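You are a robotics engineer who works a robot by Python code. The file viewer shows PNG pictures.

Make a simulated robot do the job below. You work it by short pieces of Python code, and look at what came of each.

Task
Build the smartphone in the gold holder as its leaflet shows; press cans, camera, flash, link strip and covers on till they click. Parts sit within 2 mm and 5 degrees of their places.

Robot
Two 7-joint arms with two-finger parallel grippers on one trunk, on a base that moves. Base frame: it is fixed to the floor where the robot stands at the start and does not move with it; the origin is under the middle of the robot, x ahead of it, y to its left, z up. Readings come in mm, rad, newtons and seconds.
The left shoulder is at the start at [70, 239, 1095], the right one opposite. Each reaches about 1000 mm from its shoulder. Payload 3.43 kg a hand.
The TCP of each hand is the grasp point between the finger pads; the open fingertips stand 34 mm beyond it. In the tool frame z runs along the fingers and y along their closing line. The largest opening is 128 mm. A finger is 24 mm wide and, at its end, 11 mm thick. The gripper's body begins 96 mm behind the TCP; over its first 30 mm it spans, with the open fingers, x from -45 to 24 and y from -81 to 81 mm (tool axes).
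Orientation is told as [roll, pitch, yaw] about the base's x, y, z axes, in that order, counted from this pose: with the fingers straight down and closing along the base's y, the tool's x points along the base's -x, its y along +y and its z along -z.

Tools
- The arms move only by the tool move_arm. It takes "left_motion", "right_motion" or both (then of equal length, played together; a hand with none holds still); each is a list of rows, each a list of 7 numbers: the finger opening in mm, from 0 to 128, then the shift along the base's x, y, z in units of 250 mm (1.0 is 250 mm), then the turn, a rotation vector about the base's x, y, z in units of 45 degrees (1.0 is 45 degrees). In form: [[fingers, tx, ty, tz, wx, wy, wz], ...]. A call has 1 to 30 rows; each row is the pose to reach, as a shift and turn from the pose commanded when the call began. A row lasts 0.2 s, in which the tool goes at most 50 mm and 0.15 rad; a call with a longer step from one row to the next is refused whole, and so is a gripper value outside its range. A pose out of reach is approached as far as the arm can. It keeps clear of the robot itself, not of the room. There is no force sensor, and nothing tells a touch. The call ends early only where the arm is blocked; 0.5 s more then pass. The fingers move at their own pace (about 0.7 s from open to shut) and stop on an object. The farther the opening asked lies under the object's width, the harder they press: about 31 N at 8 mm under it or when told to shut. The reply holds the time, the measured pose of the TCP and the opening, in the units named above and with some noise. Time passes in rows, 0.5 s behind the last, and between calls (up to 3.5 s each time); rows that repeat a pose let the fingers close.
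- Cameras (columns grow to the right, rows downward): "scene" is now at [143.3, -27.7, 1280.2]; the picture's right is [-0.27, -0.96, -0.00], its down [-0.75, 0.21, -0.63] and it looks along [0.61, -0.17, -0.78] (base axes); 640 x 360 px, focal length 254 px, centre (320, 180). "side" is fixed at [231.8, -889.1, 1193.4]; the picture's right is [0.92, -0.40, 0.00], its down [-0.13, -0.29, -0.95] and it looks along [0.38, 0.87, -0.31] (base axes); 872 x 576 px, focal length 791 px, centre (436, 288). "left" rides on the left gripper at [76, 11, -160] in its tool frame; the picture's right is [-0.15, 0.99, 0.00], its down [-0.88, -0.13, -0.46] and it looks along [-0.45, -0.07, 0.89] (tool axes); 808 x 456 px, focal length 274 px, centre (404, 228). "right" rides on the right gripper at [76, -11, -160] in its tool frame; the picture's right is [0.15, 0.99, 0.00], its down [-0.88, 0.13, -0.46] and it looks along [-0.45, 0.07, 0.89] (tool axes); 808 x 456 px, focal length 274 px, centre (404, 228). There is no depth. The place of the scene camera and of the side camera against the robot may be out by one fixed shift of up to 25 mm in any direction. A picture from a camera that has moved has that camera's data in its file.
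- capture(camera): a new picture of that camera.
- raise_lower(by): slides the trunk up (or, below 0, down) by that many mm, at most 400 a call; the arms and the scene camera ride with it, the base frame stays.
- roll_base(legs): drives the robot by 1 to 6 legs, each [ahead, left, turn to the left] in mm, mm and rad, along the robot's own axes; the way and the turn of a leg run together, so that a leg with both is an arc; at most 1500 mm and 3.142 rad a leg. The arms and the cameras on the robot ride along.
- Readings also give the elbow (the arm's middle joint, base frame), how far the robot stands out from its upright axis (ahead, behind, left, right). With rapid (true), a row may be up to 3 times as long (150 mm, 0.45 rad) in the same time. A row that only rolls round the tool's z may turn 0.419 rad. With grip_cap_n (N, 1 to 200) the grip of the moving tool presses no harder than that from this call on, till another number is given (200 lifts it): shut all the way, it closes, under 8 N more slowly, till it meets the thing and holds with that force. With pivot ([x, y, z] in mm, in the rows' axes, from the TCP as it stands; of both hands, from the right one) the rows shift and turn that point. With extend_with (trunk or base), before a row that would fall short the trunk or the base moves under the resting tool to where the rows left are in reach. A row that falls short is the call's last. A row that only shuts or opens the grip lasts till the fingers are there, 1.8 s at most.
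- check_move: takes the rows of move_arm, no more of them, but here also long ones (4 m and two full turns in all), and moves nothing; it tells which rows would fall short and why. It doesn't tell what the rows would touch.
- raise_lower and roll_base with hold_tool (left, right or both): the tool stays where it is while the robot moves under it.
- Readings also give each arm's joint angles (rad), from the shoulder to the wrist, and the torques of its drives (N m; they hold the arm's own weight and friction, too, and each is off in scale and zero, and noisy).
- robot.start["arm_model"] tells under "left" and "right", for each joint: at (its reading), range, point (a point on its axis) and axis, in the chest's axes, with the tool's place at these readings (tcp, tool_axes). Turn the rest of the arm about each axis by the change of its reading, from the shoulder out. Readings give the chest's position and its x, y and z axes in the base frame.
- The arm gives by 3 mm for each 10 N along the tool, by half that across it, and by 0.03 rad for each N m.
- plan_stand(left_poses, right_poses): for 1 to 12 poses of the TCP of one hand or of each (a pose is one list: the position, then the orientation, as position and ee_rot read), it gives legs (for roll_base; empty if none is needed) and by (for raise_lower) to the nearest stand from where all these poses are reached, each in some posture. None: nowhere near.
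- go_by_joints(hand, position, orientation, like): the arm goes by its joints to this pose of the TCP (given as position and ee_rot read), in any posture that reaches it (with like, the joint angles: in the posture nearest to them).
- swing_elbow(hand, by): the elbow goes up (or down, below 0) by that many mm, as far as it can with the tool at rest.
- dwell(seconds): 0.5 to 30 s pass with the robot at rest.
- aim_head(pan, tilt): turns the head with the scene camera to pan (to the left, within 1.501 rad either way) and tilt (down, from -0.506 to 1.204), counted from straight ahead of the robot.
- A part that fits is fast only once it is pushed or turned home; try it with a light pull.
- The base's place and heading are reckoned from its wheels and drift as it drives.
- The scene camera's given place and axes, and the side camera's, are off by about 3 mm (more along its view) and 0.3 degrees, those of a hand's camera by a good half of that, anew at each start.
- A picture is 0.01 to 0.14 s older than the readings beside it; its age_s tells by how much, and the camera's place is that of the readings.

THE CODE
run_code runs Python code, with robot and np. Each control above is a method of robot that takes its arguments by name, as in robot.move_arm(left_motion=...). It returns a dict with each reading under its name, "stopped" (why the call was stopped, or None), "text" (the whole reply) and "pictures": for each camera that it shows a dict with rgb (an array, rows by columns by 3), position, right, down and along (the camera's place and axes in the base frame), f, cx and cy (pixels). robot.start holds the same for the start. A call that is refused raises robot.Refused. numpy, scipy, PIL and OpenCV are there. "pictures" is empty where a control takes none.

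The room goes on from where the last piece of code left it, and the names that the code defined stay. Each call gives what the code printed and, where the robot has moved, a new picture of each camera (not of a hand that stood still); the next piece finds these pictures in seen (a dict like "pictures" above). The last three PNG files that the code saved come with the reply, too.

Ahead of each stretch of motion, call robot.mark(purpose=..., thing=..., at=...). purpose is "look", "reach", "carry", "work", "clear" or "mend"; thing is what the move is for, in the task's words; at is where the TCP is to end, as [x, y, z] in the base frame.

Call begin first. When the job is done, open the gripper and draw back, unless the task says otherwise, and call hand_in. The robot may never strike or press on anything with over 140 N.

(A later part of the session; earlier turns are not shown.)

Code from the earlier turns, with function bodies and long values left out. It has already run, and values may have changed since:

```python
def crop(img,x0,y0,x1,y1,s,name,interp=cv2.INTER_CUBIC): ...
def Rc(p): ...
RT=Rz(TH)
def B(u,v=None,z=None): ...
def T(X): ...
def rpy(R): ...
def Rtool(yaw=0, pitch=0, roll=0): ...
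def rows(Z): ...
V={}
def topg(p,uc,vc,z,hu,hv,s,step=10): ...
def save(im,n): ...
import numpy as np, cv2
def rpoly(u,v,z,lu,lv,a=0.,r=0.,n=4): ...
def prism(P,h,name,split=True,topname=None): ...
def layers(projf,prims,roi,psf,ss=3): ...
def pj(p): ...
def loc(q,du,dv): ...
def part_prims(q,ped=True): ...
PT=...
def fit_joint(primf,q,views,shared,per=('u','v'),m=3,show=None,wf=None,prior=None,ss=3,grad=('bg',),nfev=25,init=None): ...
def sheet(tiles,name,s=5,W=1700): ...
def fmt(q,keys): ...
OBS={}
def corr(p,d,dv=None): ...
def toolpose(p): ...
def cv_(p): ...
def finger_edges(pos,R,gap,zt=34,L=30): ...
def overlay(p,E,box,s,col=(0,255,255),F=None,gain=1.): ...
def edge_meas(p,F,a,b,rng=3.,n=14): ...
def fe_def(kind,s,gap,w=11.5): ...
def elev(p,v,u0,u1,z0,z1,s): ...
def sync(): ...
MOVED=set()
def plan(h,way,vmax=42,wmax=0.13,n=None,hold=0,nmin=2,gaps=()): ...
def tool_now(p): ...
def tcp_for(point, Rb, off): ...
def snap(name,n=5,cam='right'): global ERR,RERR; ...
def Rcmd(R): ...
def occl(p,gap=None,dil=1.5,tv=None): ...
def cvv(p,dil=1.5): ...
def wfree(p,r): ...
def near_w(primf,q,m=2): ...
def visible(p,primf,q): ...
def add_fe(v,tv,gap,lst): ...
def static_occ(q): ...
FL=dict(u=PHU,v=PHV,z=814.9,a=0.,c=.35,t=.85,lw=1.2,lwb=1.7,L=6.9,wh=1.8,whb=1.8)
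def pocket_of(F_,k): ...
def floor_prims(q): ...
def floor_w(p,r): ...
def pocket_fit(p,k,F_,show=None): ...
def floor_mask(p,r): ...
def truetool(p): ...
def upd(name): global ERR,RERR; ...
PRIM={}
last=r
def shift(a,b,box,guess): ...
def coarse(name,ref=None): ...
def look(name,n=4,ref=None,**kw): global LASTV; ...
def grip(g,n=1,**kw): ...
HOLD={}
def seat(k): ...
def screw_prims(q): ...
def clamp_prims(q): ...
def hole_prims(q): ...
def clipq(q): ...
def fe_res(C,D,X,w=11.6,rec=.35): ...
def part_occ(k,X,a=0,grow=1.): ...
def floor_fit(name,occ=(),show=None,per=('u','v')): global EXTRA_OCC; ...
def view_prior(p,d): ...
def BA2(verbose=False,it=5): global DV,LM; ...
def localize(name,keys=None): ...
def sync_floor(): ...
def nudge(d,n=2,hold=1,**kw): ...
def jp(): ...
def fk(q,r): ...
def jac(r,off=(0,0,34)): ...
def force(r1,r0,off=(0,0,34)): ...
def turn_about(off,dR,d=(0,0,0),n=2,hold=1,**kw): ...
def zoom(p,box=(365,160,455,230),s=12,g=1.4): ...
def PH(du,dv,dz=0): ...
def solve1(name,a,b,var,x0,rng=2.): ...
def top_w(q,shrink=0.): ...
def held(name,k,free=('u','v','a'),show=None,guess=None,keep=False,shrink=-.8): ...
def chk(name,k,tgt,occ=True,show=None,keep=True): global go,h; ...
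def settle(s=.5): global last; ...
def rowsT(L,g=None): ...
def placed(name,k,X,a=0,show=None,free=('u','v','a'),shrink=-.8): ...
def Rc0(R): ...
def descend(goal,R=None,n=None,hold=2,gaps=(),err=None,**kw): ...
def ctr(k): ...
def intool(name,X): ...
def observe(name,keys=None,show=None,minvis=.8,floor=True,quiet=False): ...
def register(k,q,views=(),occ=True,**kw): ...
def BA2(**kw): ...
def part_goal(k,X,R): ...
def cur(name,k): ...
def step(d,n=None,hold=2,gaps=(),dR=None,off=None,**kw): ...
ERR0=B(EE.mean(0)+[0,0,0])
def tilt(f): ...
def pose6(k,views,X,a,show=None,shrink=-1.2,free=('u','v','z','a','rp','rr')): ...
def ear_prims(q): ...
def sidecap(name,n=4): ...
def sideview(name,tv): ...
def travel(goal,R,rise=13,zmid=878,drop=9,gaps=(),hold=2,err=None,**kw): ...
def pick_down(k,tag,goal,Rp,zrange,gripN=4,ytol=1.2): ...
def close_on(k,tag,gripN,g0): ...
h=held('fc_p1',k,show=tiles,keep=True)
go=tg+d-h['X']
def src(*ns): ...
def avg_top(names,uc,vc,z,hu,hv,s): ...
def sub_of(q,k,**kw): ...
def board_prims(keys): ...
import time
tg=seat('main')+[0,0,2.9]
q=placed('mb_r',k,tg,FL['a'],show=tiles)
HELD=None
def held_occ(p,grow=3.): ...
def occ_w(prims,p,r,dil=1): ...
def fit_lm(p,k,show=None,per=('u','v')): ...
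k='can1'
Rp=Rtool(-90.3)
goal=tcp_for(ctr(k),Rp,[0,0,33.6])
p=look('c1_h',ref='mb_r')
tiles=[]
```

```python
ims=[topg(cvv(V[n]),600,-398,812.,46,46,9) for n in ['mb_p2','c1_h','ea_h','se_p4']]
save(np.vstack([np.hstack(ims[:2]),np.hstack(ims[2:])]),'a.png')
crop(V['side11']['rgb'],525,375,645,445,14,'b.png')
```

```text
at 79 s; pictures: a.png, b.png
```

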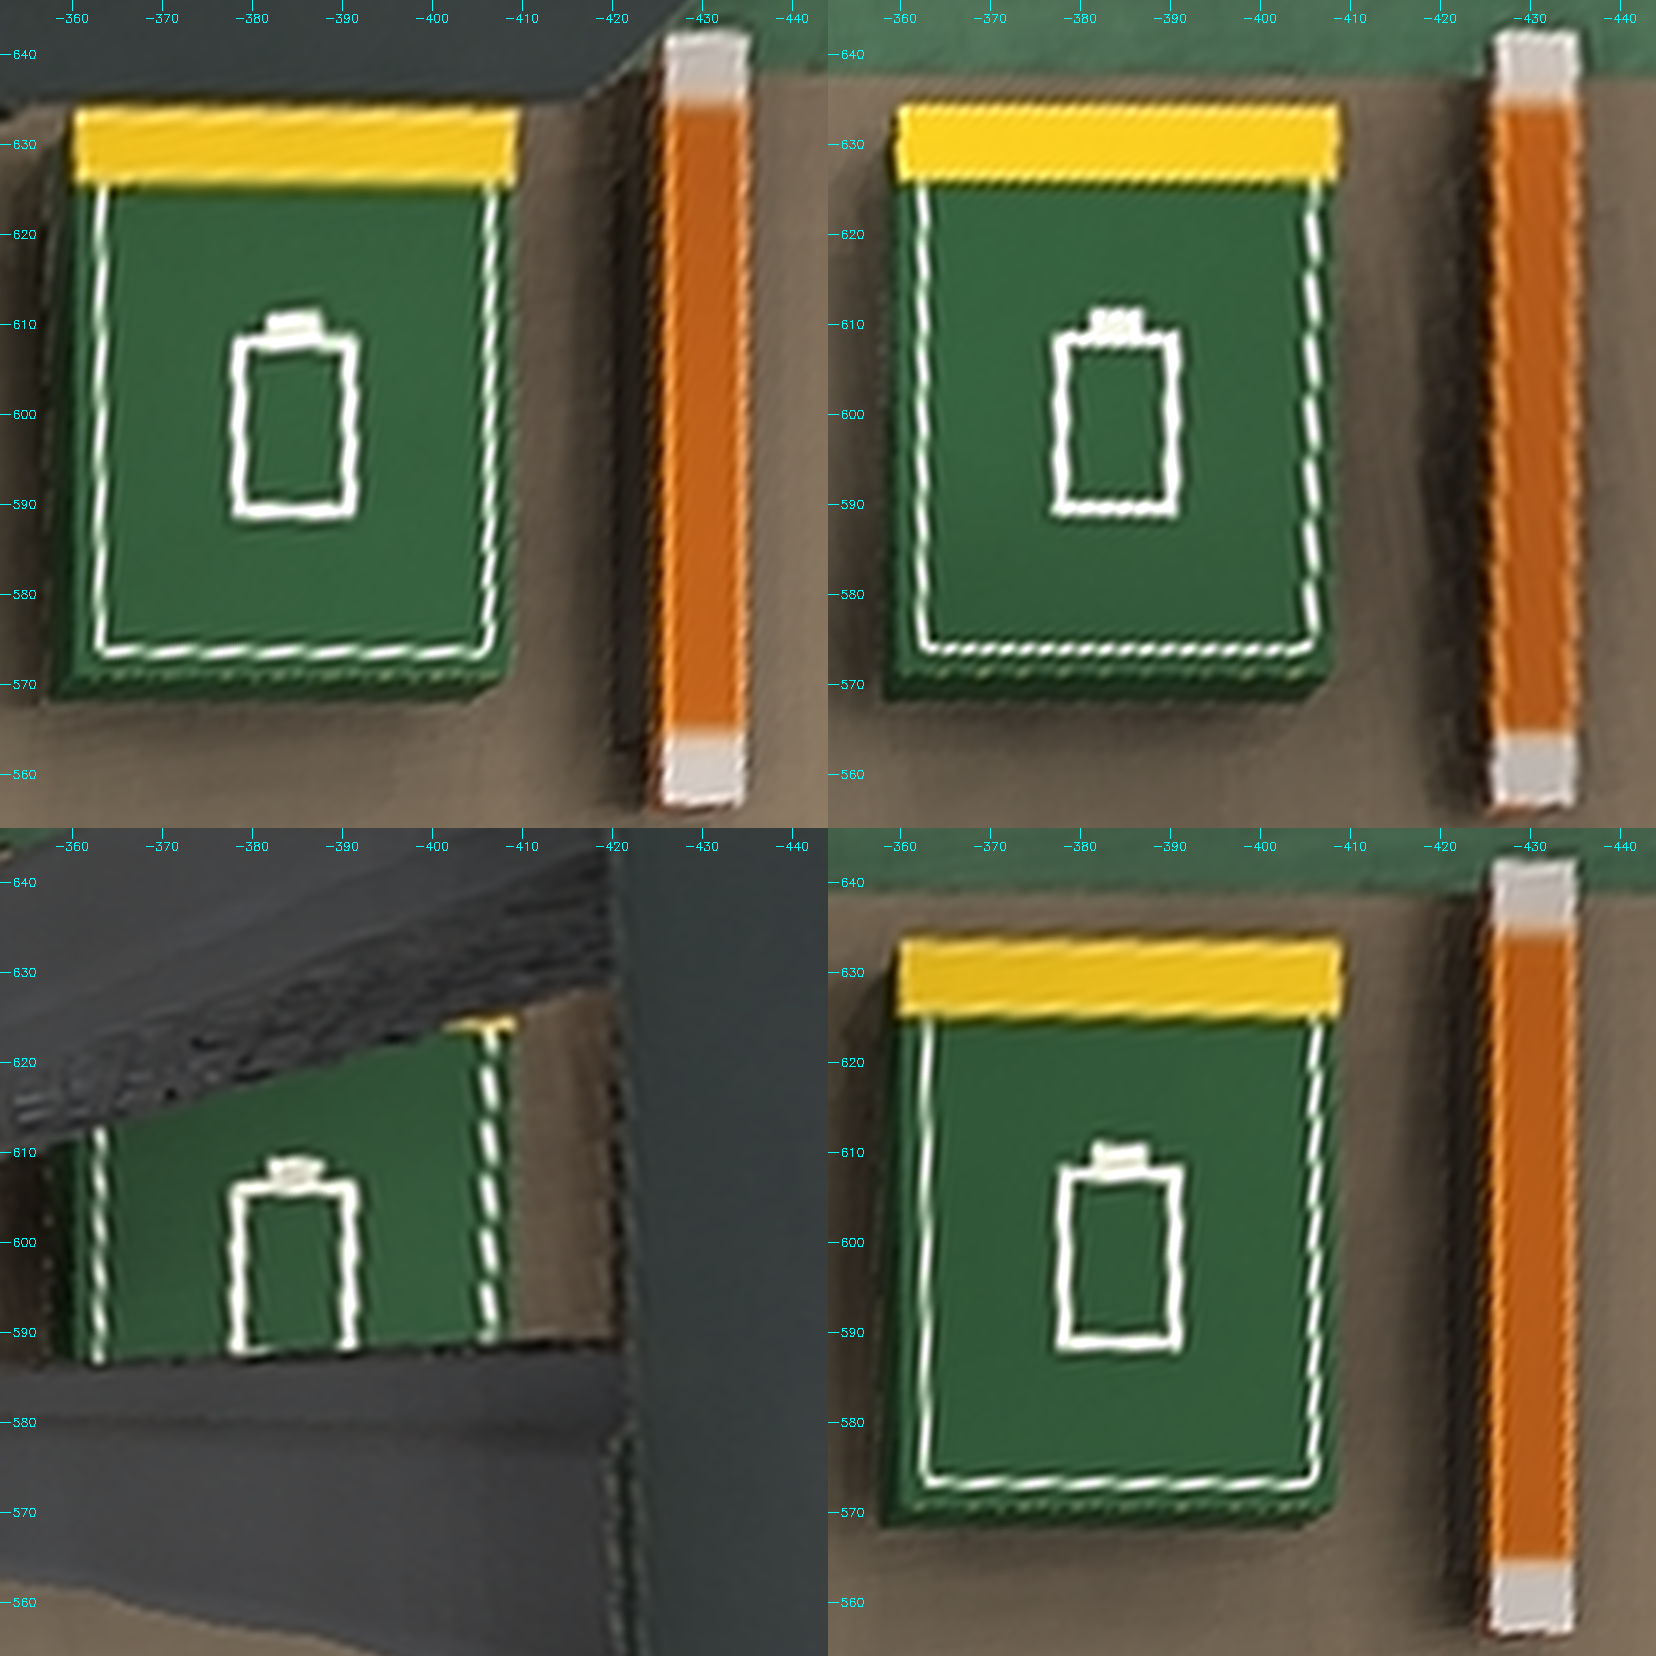

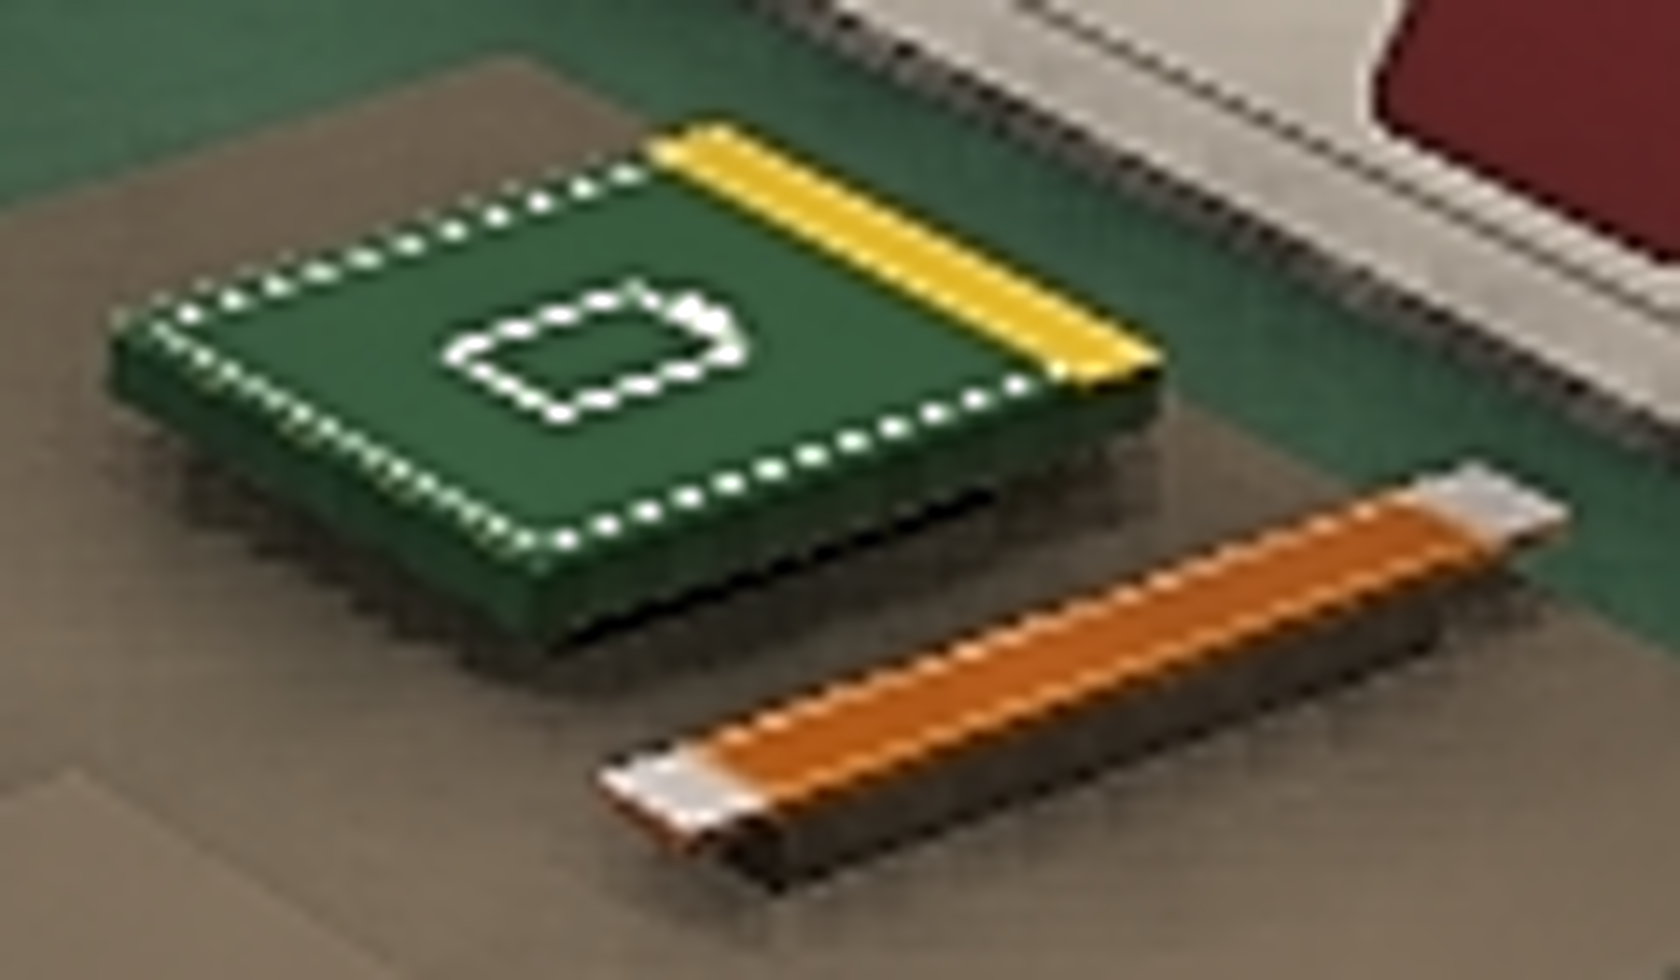

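```python
def rq(q,du,dv,lu,lv,dz=0): return rpoly(*loc(q,du,dv),q['z']+dz,lu,lv,q['a'])
def bat_prims(q):
    out=prism(rq(q,0,0,q['lu'],q['lv']),q['h'],'body'); m=q['m']; w=q['w']
    out+=[('d2',rq(q,0,0,q['lu']-2*m,q['lv']-2*m)),('body',rq(q,0,0,q['lu']-2*m-2*w,q['lv']-2*m-2*w))]
    out+=[('d3',rq(q,q['lu']/2-q['b']/2,0,q['b'],q['lv']))]
    out+=[('d2',rq(q,q['iu'],0,q['il'],q['iw'])),('body',rq(q,q['iu'],0,q['il']-2*q['it'],q['iw']-2*q['it'])),('d2',rq(q,q['iu']+q['il']/2+1.2,0,2.4,5.6))]
    return out
def strip_prims(q):
    out=prism(rq(q,0,0,q['pu'],q['pv'],-q['h']),7,'ped') if q.get('pu') else []
    out+=prism(rq(q,0,0,q['lu'],q['lv']),q['h'],'body')
    return out+[('d1',rq(q,s*(q['lu']/2-q['e']/2),0,q['e'],q['lv'])) for s in(-1,1)]
print([x[0] for x in prism(rpoly(0,0,0,1,1),1,'body')])
def triang(qs,views):
    A=np.zeros((3,3));b=np.zeros(3);L=[]
    for q_,p_ in zip(qs,views):
        c=T(np.asarray(p_['position'])); X=np.array([q_['u'],q_['v'],q_['z']]); d=X-c; w=(.4 if p_['cam']=='side' else 1.); d/=np.linalg.norm(d); M=(np.eye(3)-np.outer(d,d))*w; A+=M; b+=M@c; L.append((c,d))
    X=np.linalg.solve(A,b); print('triang',X.round(2),[round(float(np.linalg.norm(np.cross(X-c,d))),2) for c,d in L]); return X
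BT=dict(kind='box',u=601.3,v=-383.2,z=814.3,a=-.3,lu=62.,lv=48.,h=5.,m=2.,w=.9,b=8.,iu=-4.,il=20.,iw=14.,it=1.4)
names=['mb_p2','c1_h','ea_h','se_p4','side11']; vs=[cvv(V[n]) for n in names]; tiles=[]
for it in range(2):
    sh=[] if it==0 else ['a','lu','lv','h','m','w','b','iu','il','iw','it']
    o,e=fit_joint(bat_prims,BT,vs,sh,wf=near_w(bat_prims,BT,2),show=tiles if it else None,nfev=10); X=triang(o,vs); BT=dict(o[0],u=X[0],v=X[1],z=X[2])
print(e,fmt(BT,['u','v','z']+sh))
ST=dict(kind='box',u=600.3,v=-431.5,z=810.4,a=-.3,lu=86.,lv=9.,h=1.,e=8.,pu=64.,pv=6.3)
names=['mb_p2','c1_h','se_p4','side11']; vs=[cvv(V[n]) for n in names]
for it in range(2):
    sh=[] if it==0 else ['a','lu','lv','h','e','pu','pv']
    o,e=fit_joint(strip_prims,ST,vs,sh,wf=near_w(strip_prims,ST,2),show=tiles if it else None,nfev=10); X=triang(o,vs); ST=dict(o[0],u=X[0],v=X[1],z=X[2])
print(e,fmt(ST,['u','v','z']+sh)); sheet(tiles,'a.png',3)
```

```text
['body_s0', 'body_s1', 'body_s2', 'body_s3', 'body']
triang [ 600.41 -382.78  815.03] [0.03, 0.1, 0.04, 0.11, 0.12]
triang [ 600.24 -382.73  815.09] [0.03, 0.11, 0.11, 0.08, 0.18]
8.886329211542577 u=600.24 v=-382.73 z=815.09 a=-0.15 lu=62.18 lv=47.98 h=5.42 m=2.34 w=0.72 b=8.29 iu=-3.72 il=20.01 iw=13.62 it=1.53
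triang [ 600.04 -431.09  811.13] [0.13, 0.26, 0.2, 0.22]
triang [ 600.25 -431.25  811.02] [0.02, 0.03, 0.07, 0.12]
9.867096546294748 u=600.25 v=-431.25 z=811.02 a=-0.20 lu=86.33 lv=9.37 h=1.85 e=8.16 pu=66.91 pv=6.22
at 79 s; pictures: a.png
```

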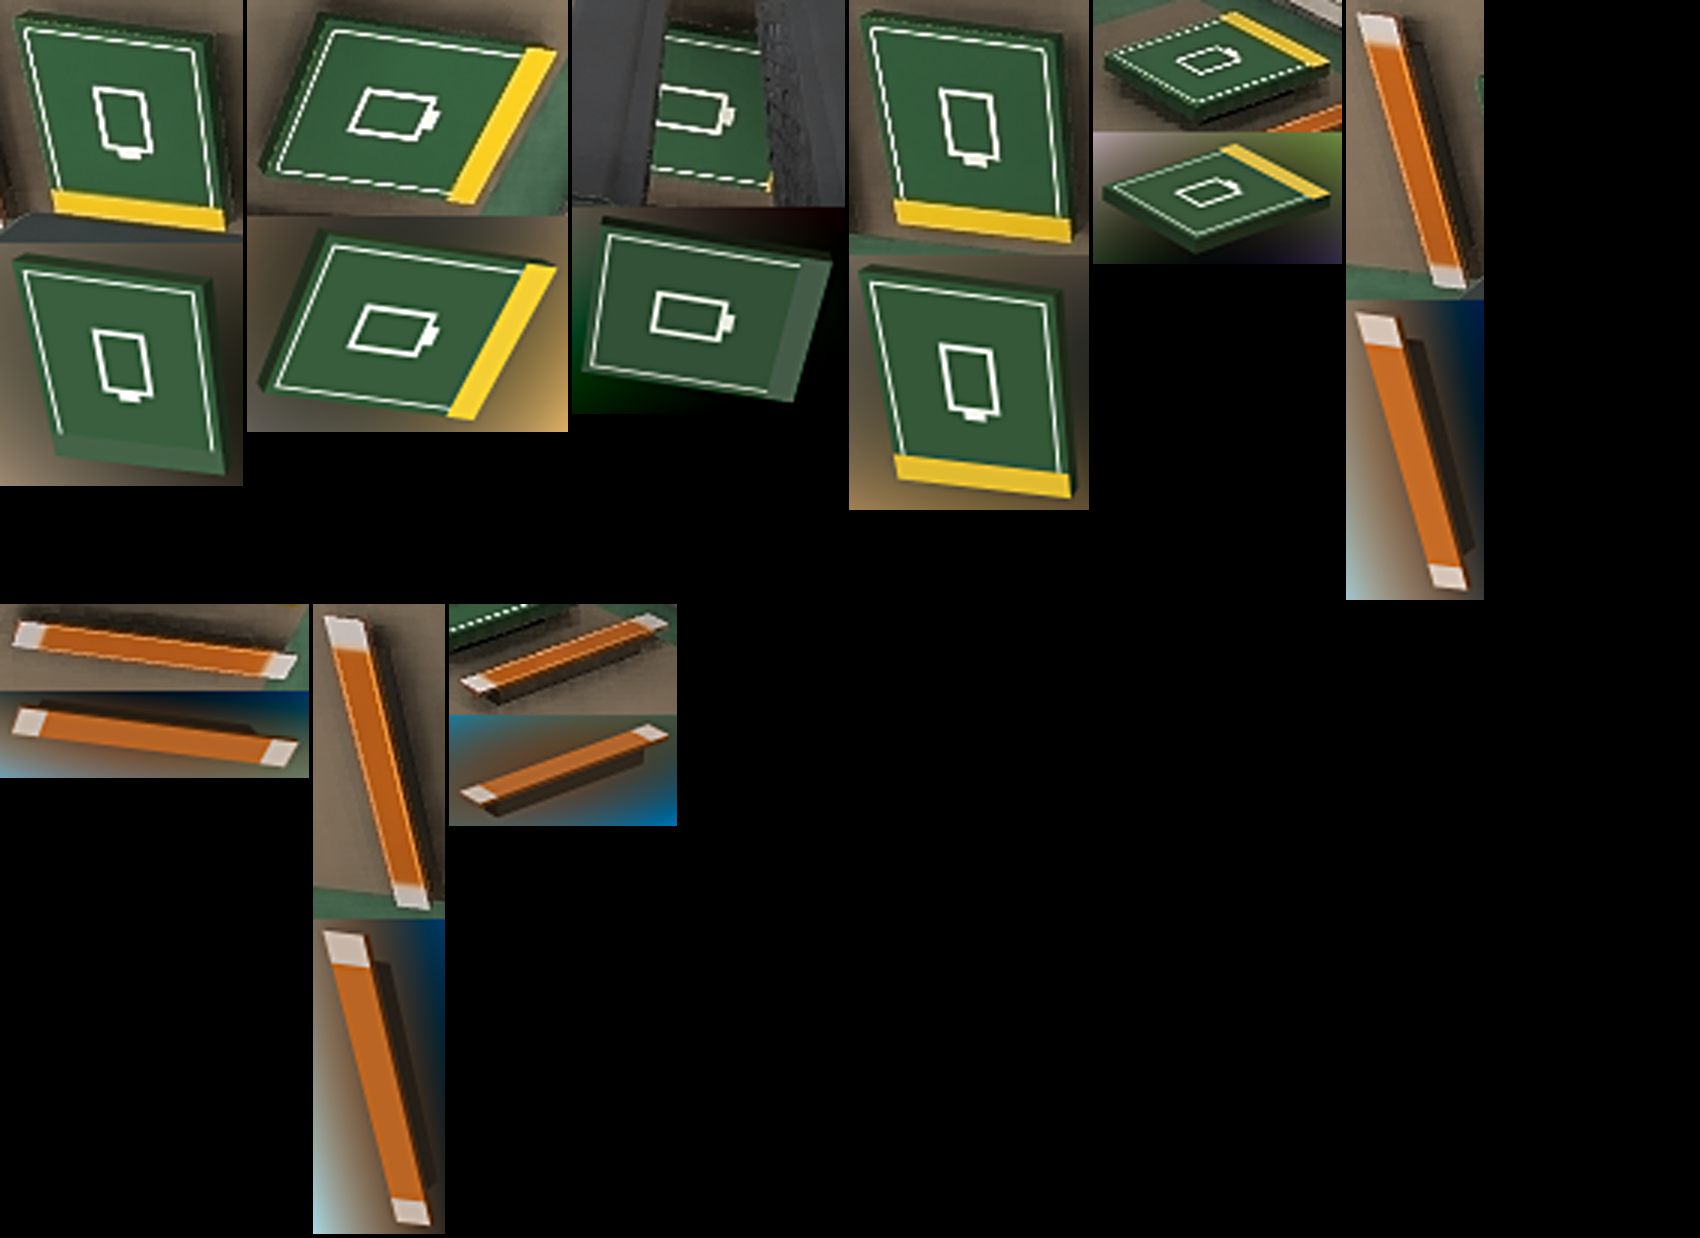

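```python
PT['bat']=dict(BT,minvis=.45); PRIM['bat']=bat_prims; LM['bat']=ctr('bat'); OBS['bat']={}
PT['strip']=dict(ST,minvis=.9); PRIM['strip']=strip_prims; LM['strip']=ctr('strip'); OBS['strip']={}
def visible(p,primf,q):
    F=pj(p); P=np.concatenate([x[1] for x in primf(q)]); c=(P-T(p['position']))@(RT.T@Rc(p))
    if c[:,2].min()<20: return 0
    uv=F(P); H,W=p['rgb'].shape[:2]; ins=(uv.min(1)>=4)&(uv[:,0]<=W-4)&(uv[:,1]<=H-4)
    if not ins.all() and ('minvis' not in q or ins.mean()<.3): return 0
    return p['free'][uv[ins,1].astype(int),uv[ins,0].astype(int)].sum()/len(uv)
t0=time.time()
for n in ['ph0','se_p4','ea_h','ea_r','fc_r','mb_h','mb_p2','mb_r','c1_h','side0']: print(n,end=' '); observe(n,['bat','strip']+(['main@'] if n in('c1_h',) else []),floor=False)
print(time.time()-t0); BA2(); print(time.time()-t0); upd('c1_h'); print(intool('c1_h',ctr('can1')).round(2)); print({kk:LM[kk].round(2) for kk in ['bat','strip','main@','can1','can2']}, [kk for kk in OBS if 'c1_h' in OBS[kk]])
```

```text
ph0 {}
se_p4 {'bat': (-0.09, 0.04)}
ea_h {}
ea_r {'bat': (-0.0, -0.01)}
fc_r {'bat': (0.08, 0.21)}
mb_h {}
mb_p2 {'bat': (0.04, 0.01)}
mb_r {'bat': (0.03, 0.04)}
c1_h {'bat': (0.14, -0.04), 'strip': (-0.01, -0.03)}
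side0 {'bat': (0.1, -0.14), 'strip': (0.21, 0.08)}
2.042201519012451
right [ 0.46 -0.38 -0.06 -0.03  0.18  0.13] [0.14 0.16 0.24 0.03 0.03 0.04] floor u=500.40 v=-238.75 z=813.39
l0 24 0.12 [ 0.1  -0.06 -0.05 -0.02 -0.01 -0.01] [('motor', [0.4, -0.1])]
side0 21 0.11 [0. 0. 0. 0. 0. 0.] [('m_sim2', [0.4, 0.1])]
3.0479252338409424
c1_h true tool [ 464.74 -373.1   849.92] tip [ 464.66 -373.11  815.92] ERR [-1.39  1.58  0.46] rot [-0.1   0.12  0.19] dv [ 0.02 -0.68  0.46  0.03 -0.01  0.01]
[-0.86  0.04 38.59]
{'bat': array([ 600.19, -382.6 ,  815.06]), 'strip': array([ 600.06, -431.04,  811.1 ]), 'main@': array([ 539.66, -238.73,  816.29]), 'can1': array([ 464.69, -373.97,  811.33]), 'can2': array([ 464.76, -333.99,  811.33])} ['sim2', 'usb', 'spk', 'can1', 'can2', 'sensor@', 'bat', 'strip']
at 79 s; pictures: none, as the robot has not moved
```

```python
def refit(kk,view):
    a=fit_lm(cvv(V[view]),kk,per=('u','v','a')); PT[kk].update(u=a['u'],v=a['v'],a=a['a']); LM[kk]=ctr(kk); OBS[kk]={view:pj(cvv(V[view]))(LM[kk])}; print(kk,LM[kk].round(2),'a %.2f'%a['a'])
refit('main@','mb_r')
goal=tcp_for(ctr(k),Rp,[0,0,33.55]); tiles=[]
def close_on(k,tag,gripN,g0):
    global HELD
    MOVED.add(k); grip(0,1,grip_cap_n=gripN); jp(); p=look(tag+'_g'); g=intool(tag+'_g',ctr(k)); print('in tool',g.round(2))
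    HOLD[k]=dict(da=PT[k]['a']-np.degrees(rpy(RT.T@truetool(p)[1])[2]))
    held(tag+'_g',k,guess=[g[0],0,(g[2]+min(g0[2],g[2]))/2],show=tiles); HELD=k; return p
p=pick_down(k,'c1',goal,Rp,(32.9,34.05),gripN=4,ytol=1.5)
if tiles: sheet(tiles+[zoom(p,(370,175,440,225),1)],'a.png',10)
```

```text
main@ [ 539.5  -238.65  816.29] a 0.07
step [-0.04 -0.87 -5.04]
t 79.6 stop None | T [ 463.98 -374.14  843.2 ] err [-2.1   1.4  -1.22] rot err [-0.16  0.41 -0.08] gap 21.6 base [0.6, 1.5, -0.003] chest [3.5, 1.4, 1092.6]
c1_d tool [ 463.72 -374.78  845.01] tip z 811.01 ERR [-2.36  0.77  0.59] rot [-0.18  0.25 -0.1 ] reading-pic [ 0.26  0.64 -1.81]
loc n 8 rms 0.02 c1_d true tool [ 464.03 -374.37  844.93] tip [ 463.94 -374.37  810.93] ERR [-2.05  1.18  0.51] rot [-0.11  0.27 -0.11] dv [ 0.39 -0.14 -0.09  0.07 -0.01  0.  ]
in tool [ 0.41  0.75 33.6 ]
t 80.8 stop None | T [ 464.2  -374.08  843.3 ] err [-1.88  1.47 -1.12] rot err [-0.27  0.41 -0.08] gap 16.5 base [0.6, 1.5, -0.003] chest [3.5, 1.4, 1092.6]
[1.752, 0.955, -1.841, 2.077, -1.536, 1.417, -0.63] [19.63, -2.19, 8.62, -0.63, 0.14, -0.25, 0.12] [338.7, -572.7, 1132.6]
c1_g tool [ 463.86 -374.74  845.22] tip z 811.22 ERR [-2.23  0.81  0.8 ] rot [-0.19  0.28 -0.11] reading-pic [ 0.34  0.66 -1.92]
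loc n 5 rms 0.02 c1_g true tool [ 464.24 -374.26  845.11] tip [ 464.13 -374.27  811.11] ERR [-1.84  1.29  0.69] rot [-0.12  0.31 -0.12] dv [ 0.51 -0.2  -0.09  0.07 -0.02 -0.  ]
in tool [ 0.3   0.56 33.77]
held can1 tool off [ 1.43  0.08 33.68] da 90.75 rms 4.9 at [ 464.22 -372.84  811.42] yaw 0.14
at 81 s; pictures: scene, right, side, a.png
```

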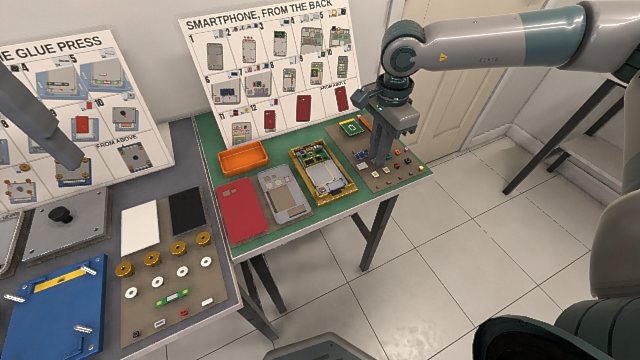

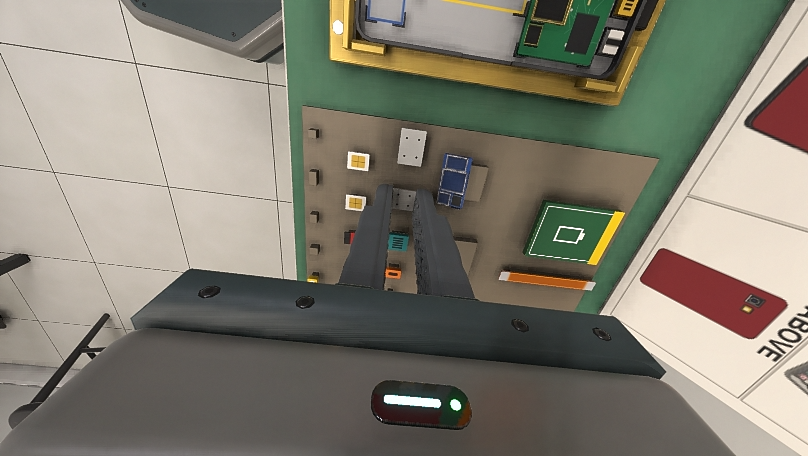

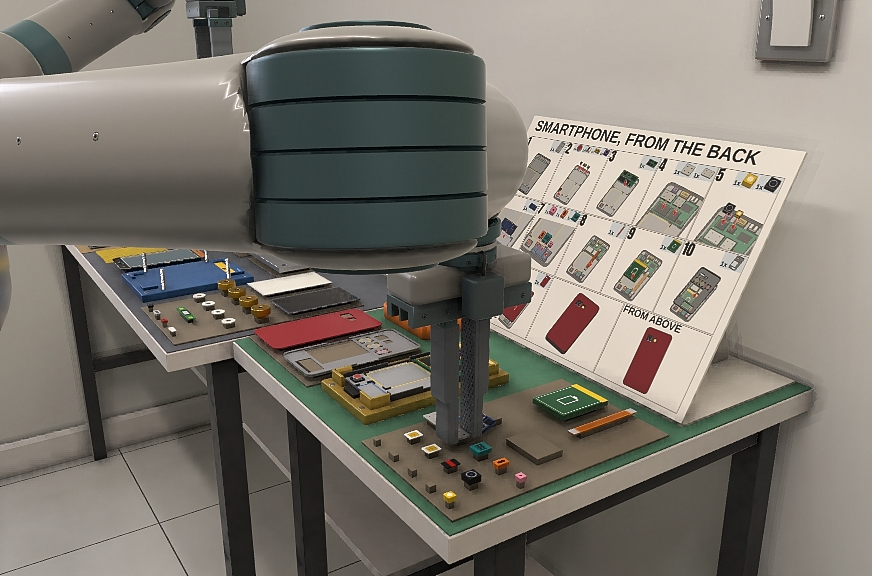

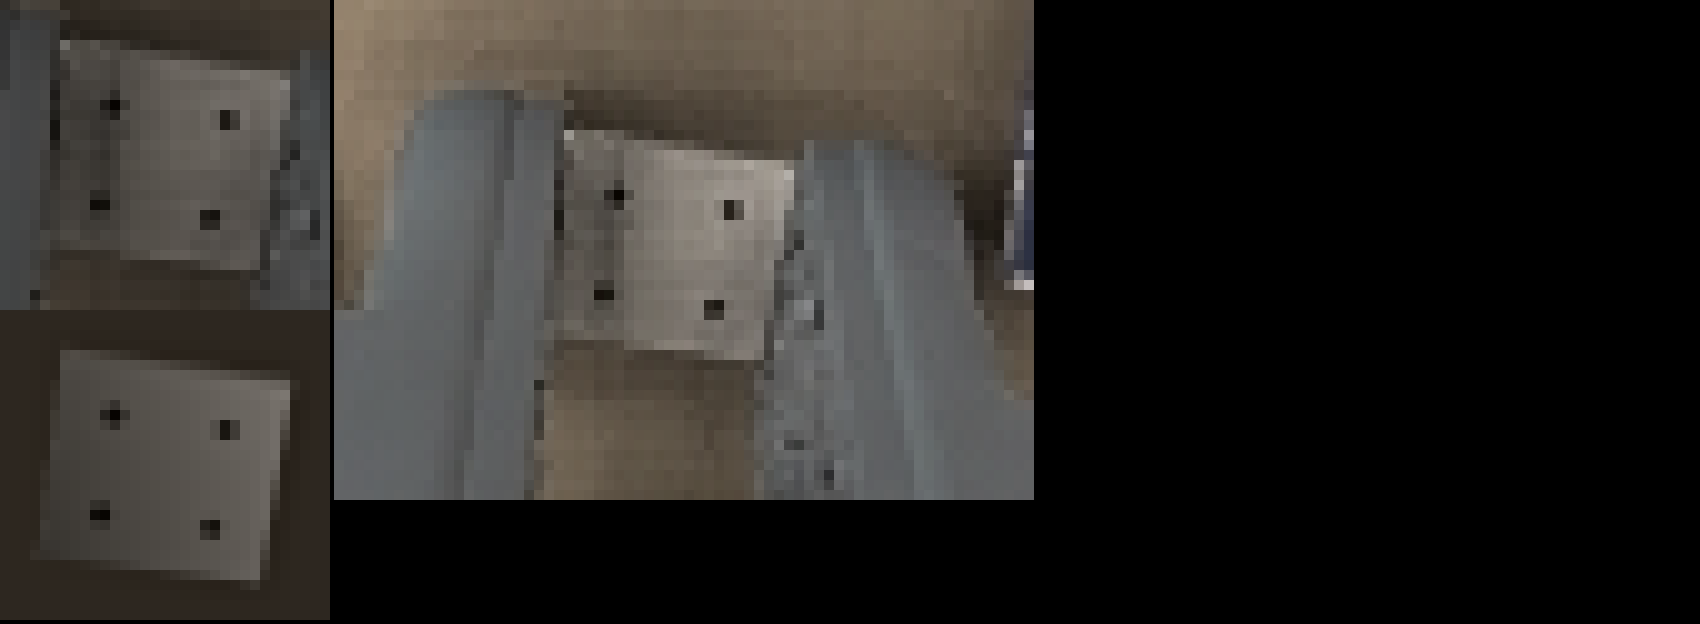

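```python
def bseat(k,b='main@'):
    s=sub_of(PT[b],k); return np.array([s['u'],s['v'],s['z']+PT[k]['h']])
def chkb(name,k,b='main@',show=None,keep=False,ref=None):
    global go,h
    p=look(name,ref=ref); h=held(name,k,show=show,keep=keep); a=fit_lm(cvv(p),b,show); d=np.array([a['u']-PT[b]['u'],a['v']-PT[b]['v'],0]); go=bseat(k,b)+d-h['X']
    pos,R=truetool(p); print('board offset',d.round(2),'to go',go.round(2),'dyaw %.2f'%(PT[b]['a']-h['a']),'tip-floor %.2f'%(T(pos+34*R[:,2])[2]-FL['z'])); return p
tg=bseat(k); Rp=Rtool(PT['main@']['a']-HOLD[k]['da']); goal=part_goal(k,tg,Rp); print(tg,T(goal))
robot.mark(purpose='carry',thing='small shield can',at=goal.tolist())
travel(goal+[0,0,5.5],Rp,rise=12,zmid=874); tiles=[]; p=chkb('c1_p1',k,show=tiles,ref='mb_r'); jp(); REF=last; sidecap('side13'); sheet(tiles,'a.png',6); crop(V['side13']['rgb'],400,335,500,400,12,'b.png')
```

```text
[ 528.91920048 -246.22072496  818.24067352] [ 528.8268942 -247.6513209  851.924016 ]
rows 9
t 83.1 stop None | T [ 528.3  -247.01  856.5 ] err [-1.91  1.29 -0.02] rot err [-0.25  0.29  0.11] gap 16.5 base [0.6, 1.5, -0.003] chest [4.0, 0.2, 1097.2]
c1_p1 tool [ 527.9  -246.07  858.08] tip z 824.08 ERR [-2.3   2.23  1.55] rot [-0.07  0.25 -0.01] reading-pic [ 0.4  -0.94 -1.58]
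loc n 7 rms 0.06 c1_p1 true tool [ 528.49 -246.36  857.53] tip [ 528.35 -246.38  823.53] ERR [-1.71  1.93  1.  ] rot [-0.11  0.25  0.09] dv [ 0.42 -0.05  0.65 -0.04  0.04 -0.09]
held can1 tool off [ 1.38  0.06 33.68] da 90.44 rms 5.0 at [ 528.42 -245.    823.84] yaw -0.16
board offset [-0.03 -0.05  0.  ] to go [ 0.47 -1.28 -5.6 ] dyaw 0.22 tip-floor 10.14
[1.73, 0.618, -1.794, 1.922, -1.491, 1.407, -0.45] [24.3, 0.08, 9.12, -1.46, 0.01, -0.25, 0.06] [431.6, -458.9, 1150.1]
at 83 s; pictures: scene, right, side, a.png, b.png
```

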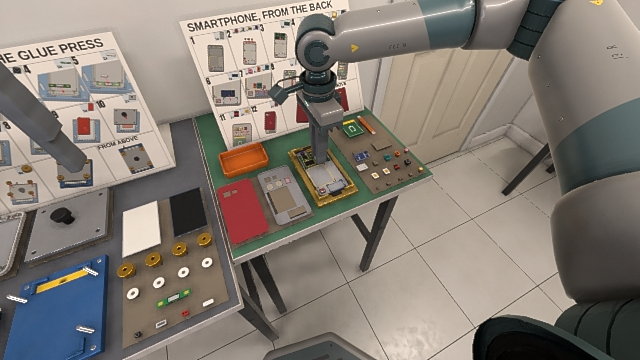

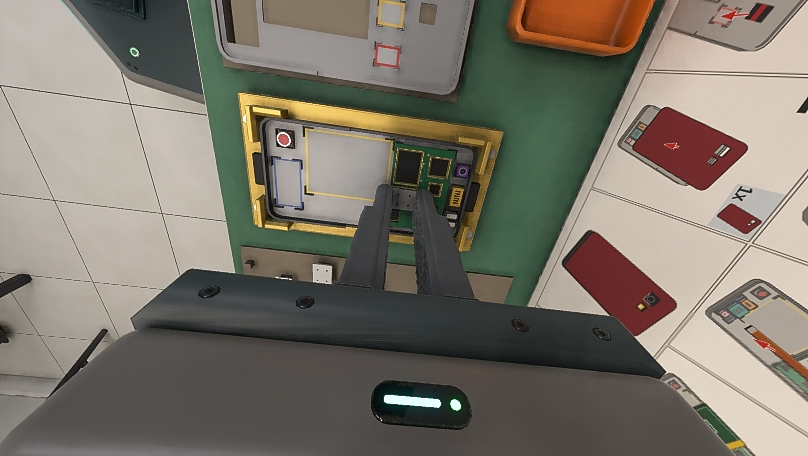

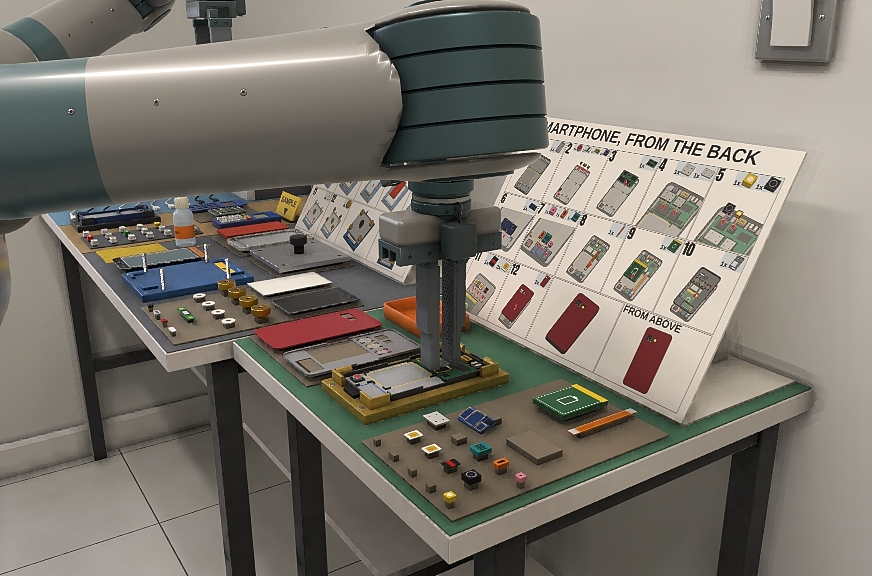

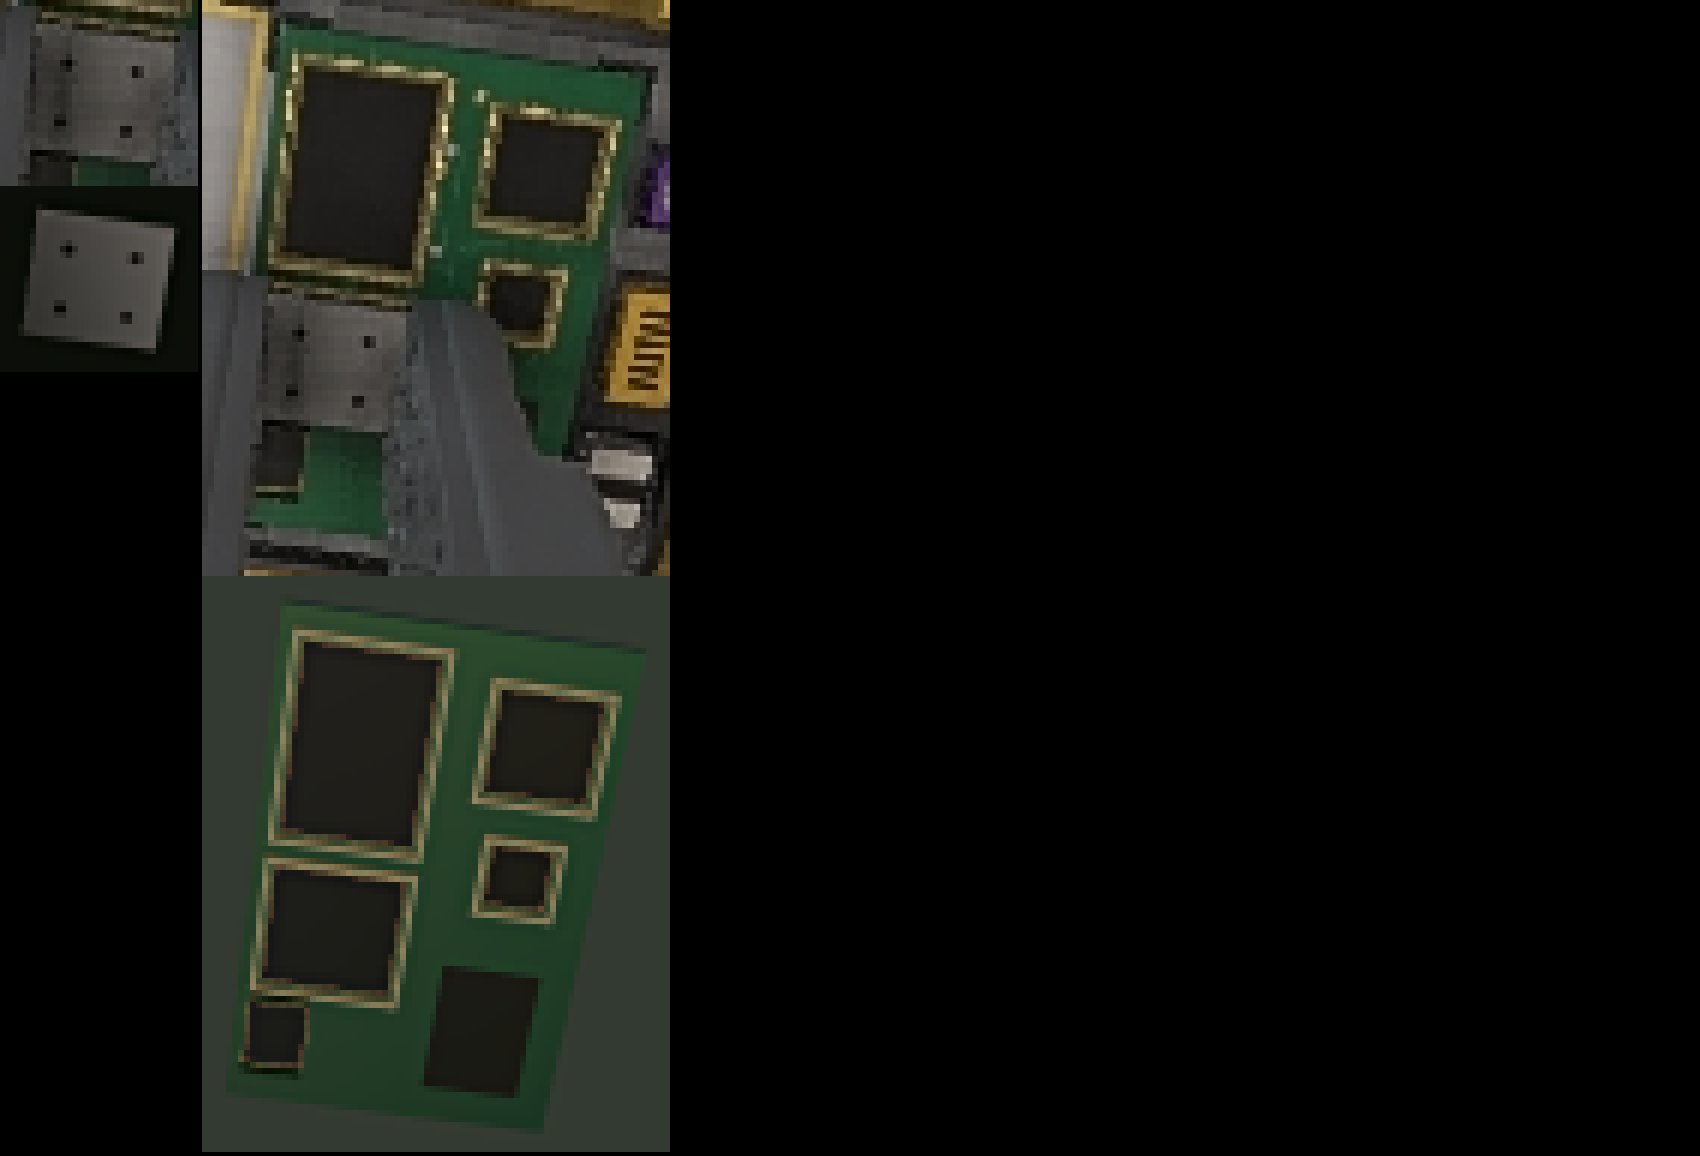

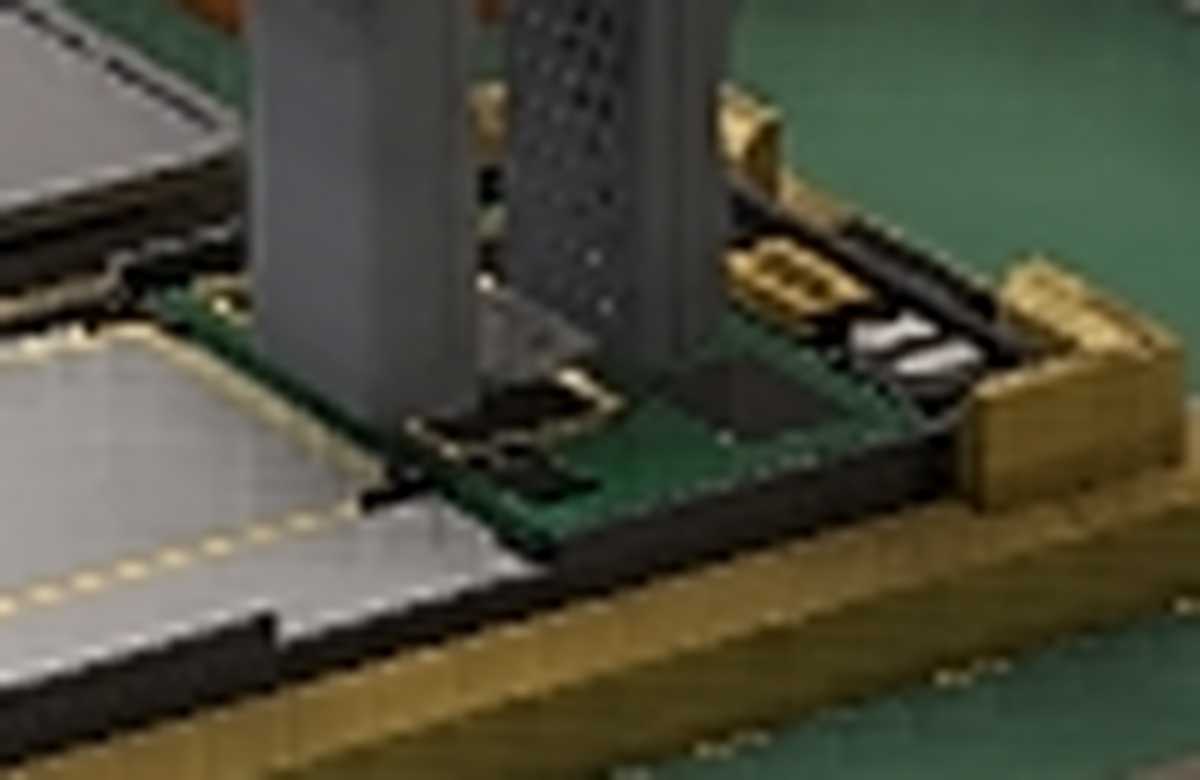

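```python
step([0.45,-0.95,-3.5],n=2); p=chkb('c1_p2',k,keep=True)
```

```text
step [ 0.45 -0.95 -3.5 ]
t 84.0 stop None | T [ 529.02 -247.54  852.3 ] err [-1.64  1.7  -0.72] rot err [-0.25  0.29  0.11] gap 16.5 base [0.6, 1.5, -0.003] chest [4.0, 0.3, 1097.2]
c1_p2 tool [ 529.66 -247.83  854.03] tip z 820.03 ERR [-1.    1.41  1.  ] rot [-0.11  0.24  0.13] reading-pic [-0.64  0.29 -1.73]
loc n 7 rms 0.08 c1_p2 true tool [ 529.36 -247.83  853.77] tip [ 529.2  -247.86  819.77] ERR [-1.29  1.42  0.74] rot [-0.13  0.27  0.1 ] dv [-0.16 -0.22  0.21 -0.02 -0.04  0.01]
held can1 tool off [ 1.39  0.05 33.68] da 90.47 rms 5.3 at [ 529.28 -246.48  820.08] yaw -0.15
board offset [-0.09 -0.11  0.  ] to go [-0.44  0.14 -1.84] dyaw 0.21 tip-floor 6.38
at 84 s; pictures: scene, right, side
```

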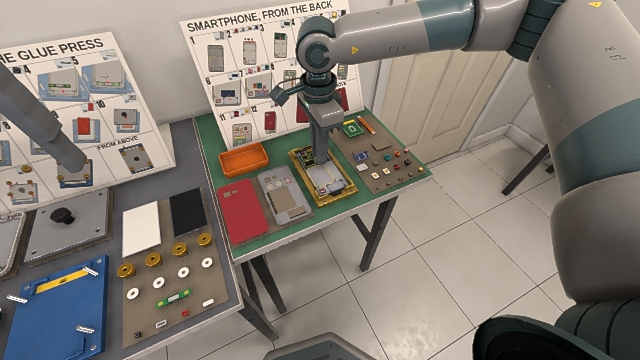

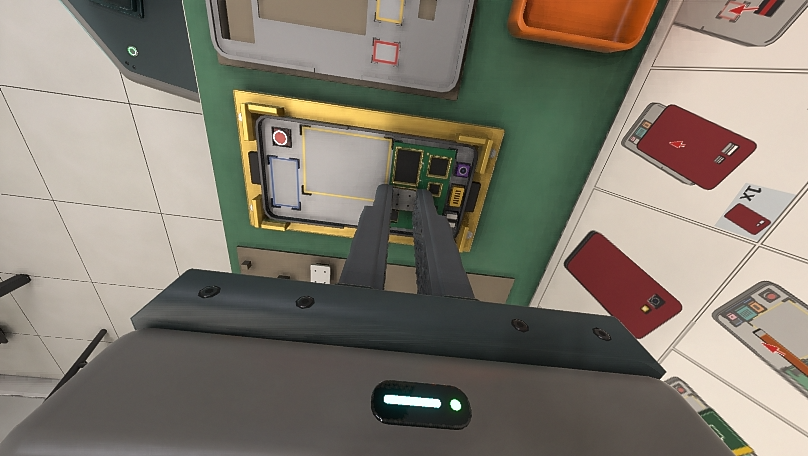

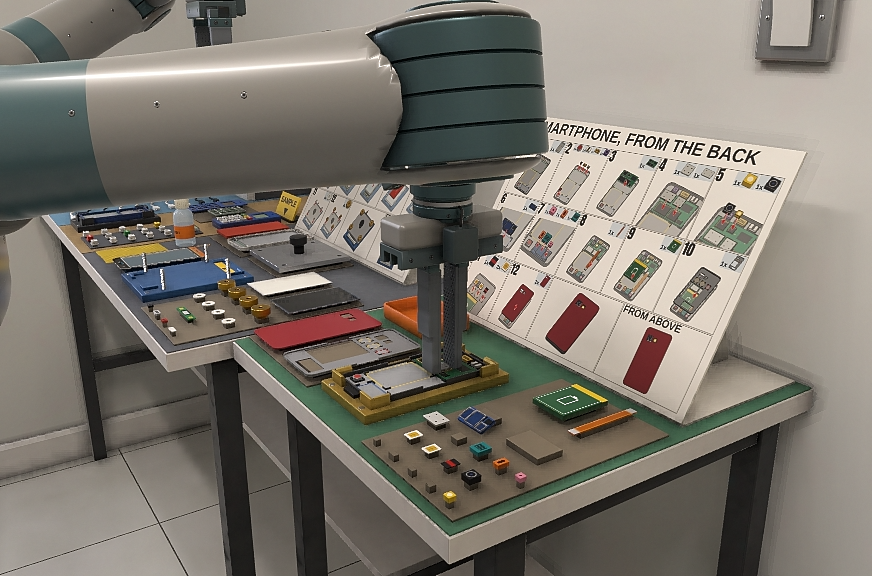

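```python
step([-0.35,0.15,-1.0],n=1); p=chkb('c1_p3',k,keep=True); print(force(last,REF)[0].round(1))
```

```text
step [-0.35  0.15 -1.  ]
t 84.7 stop None | T [ 528.63 -248.59  853.4 ] err [-1.67  0.51  1.38] rot err [-0.25  0.29  0.11] gap 16.5 base [0.6, 1.5, -0.003] chest [4.0, 0.2, 1097.2]
c1_p3 tool [ 530.38 -247.94  854.15] tip z 820.15 ERR [0.08 1.16 2.13] rot [-0.12  0.16  0.14] reading-pic [-1.75 -0.65 -0.75]
loc n 7 rms 0.07 c1_p3 true tool [ 529.05 -248.11  853.16] tip [ 528.91 -248.13  819.16] ERR [-1.25  0.99  1.14] rot [-0.13  0.24  0.11] dv [-1.07 -0.47  0.88 -0.   -0.09 -0.01]
held can1 tool off [ 1.34  0.06 33.68] da 90.31 rms 5.8 at [ 528.98 -246.75  819.48] yaw -0.14
board offset [-0.07 -0.12  0.  ] to go [-0.14  0.41 -1.24] dyaw 0.20 tip-floor 5.77
[-0.3  0.3 -1. ]
at 85 s; pictures: scene, side
```

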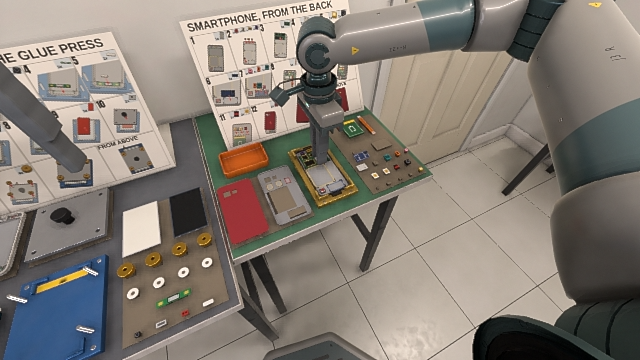

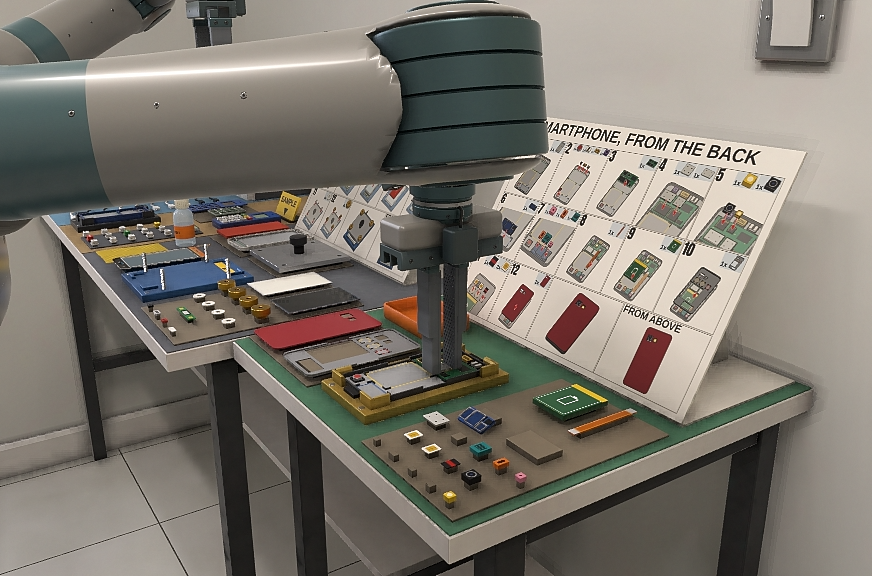

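```python
step([-0.05,0.4,-0.5],n=1); p=chkb('c1_p4',k,keep=True); print(force(last,REF)[0].round(1))
```

```text
step [-0.05  0.4  -0.5 ]
t 85.4 stop None | T [ 528.62 -248.08  853.1 ] err [-1.64  0.62  1.58] rot err [-0.25  0.29  0.11] gap 16.5 base [0.6, 1.5, -0.003] chest [3.9, 0.2, 1097.2]
c1_p4 tool [ 530.35 -247.48  853.88] tip z 819.88 ERR [0.1  1.21 2.35] rot [-0.13  0.16  0.13] reading-pic [-1.73 -0.6  -0.78]
loc n 7 rms 0.06 c1_p4 true tool [ 529.02 -247.63  852.87] tip [ 528.89 -247.67  818.87] ERR [-1.23  1.07  1.34] rot [-0.15  0.23  0.1 ] dv [-1.11 -0.53  0.88 -0.01 -0.07 -0.  ]
held can1 tool off [ 1.29  0.07 33.68] da 90.13 rms 5.4 at [ 528.96 -246.29  819.18] yaw -0.15
board offset [-0.07 -0.1   0.  ] to go [-0.11 -0.03 -0.94] dyaw 0.21 tip-floor 5.48
[-0.1  0.6 -2. ]
at 85 s; pictures: scene, side
```

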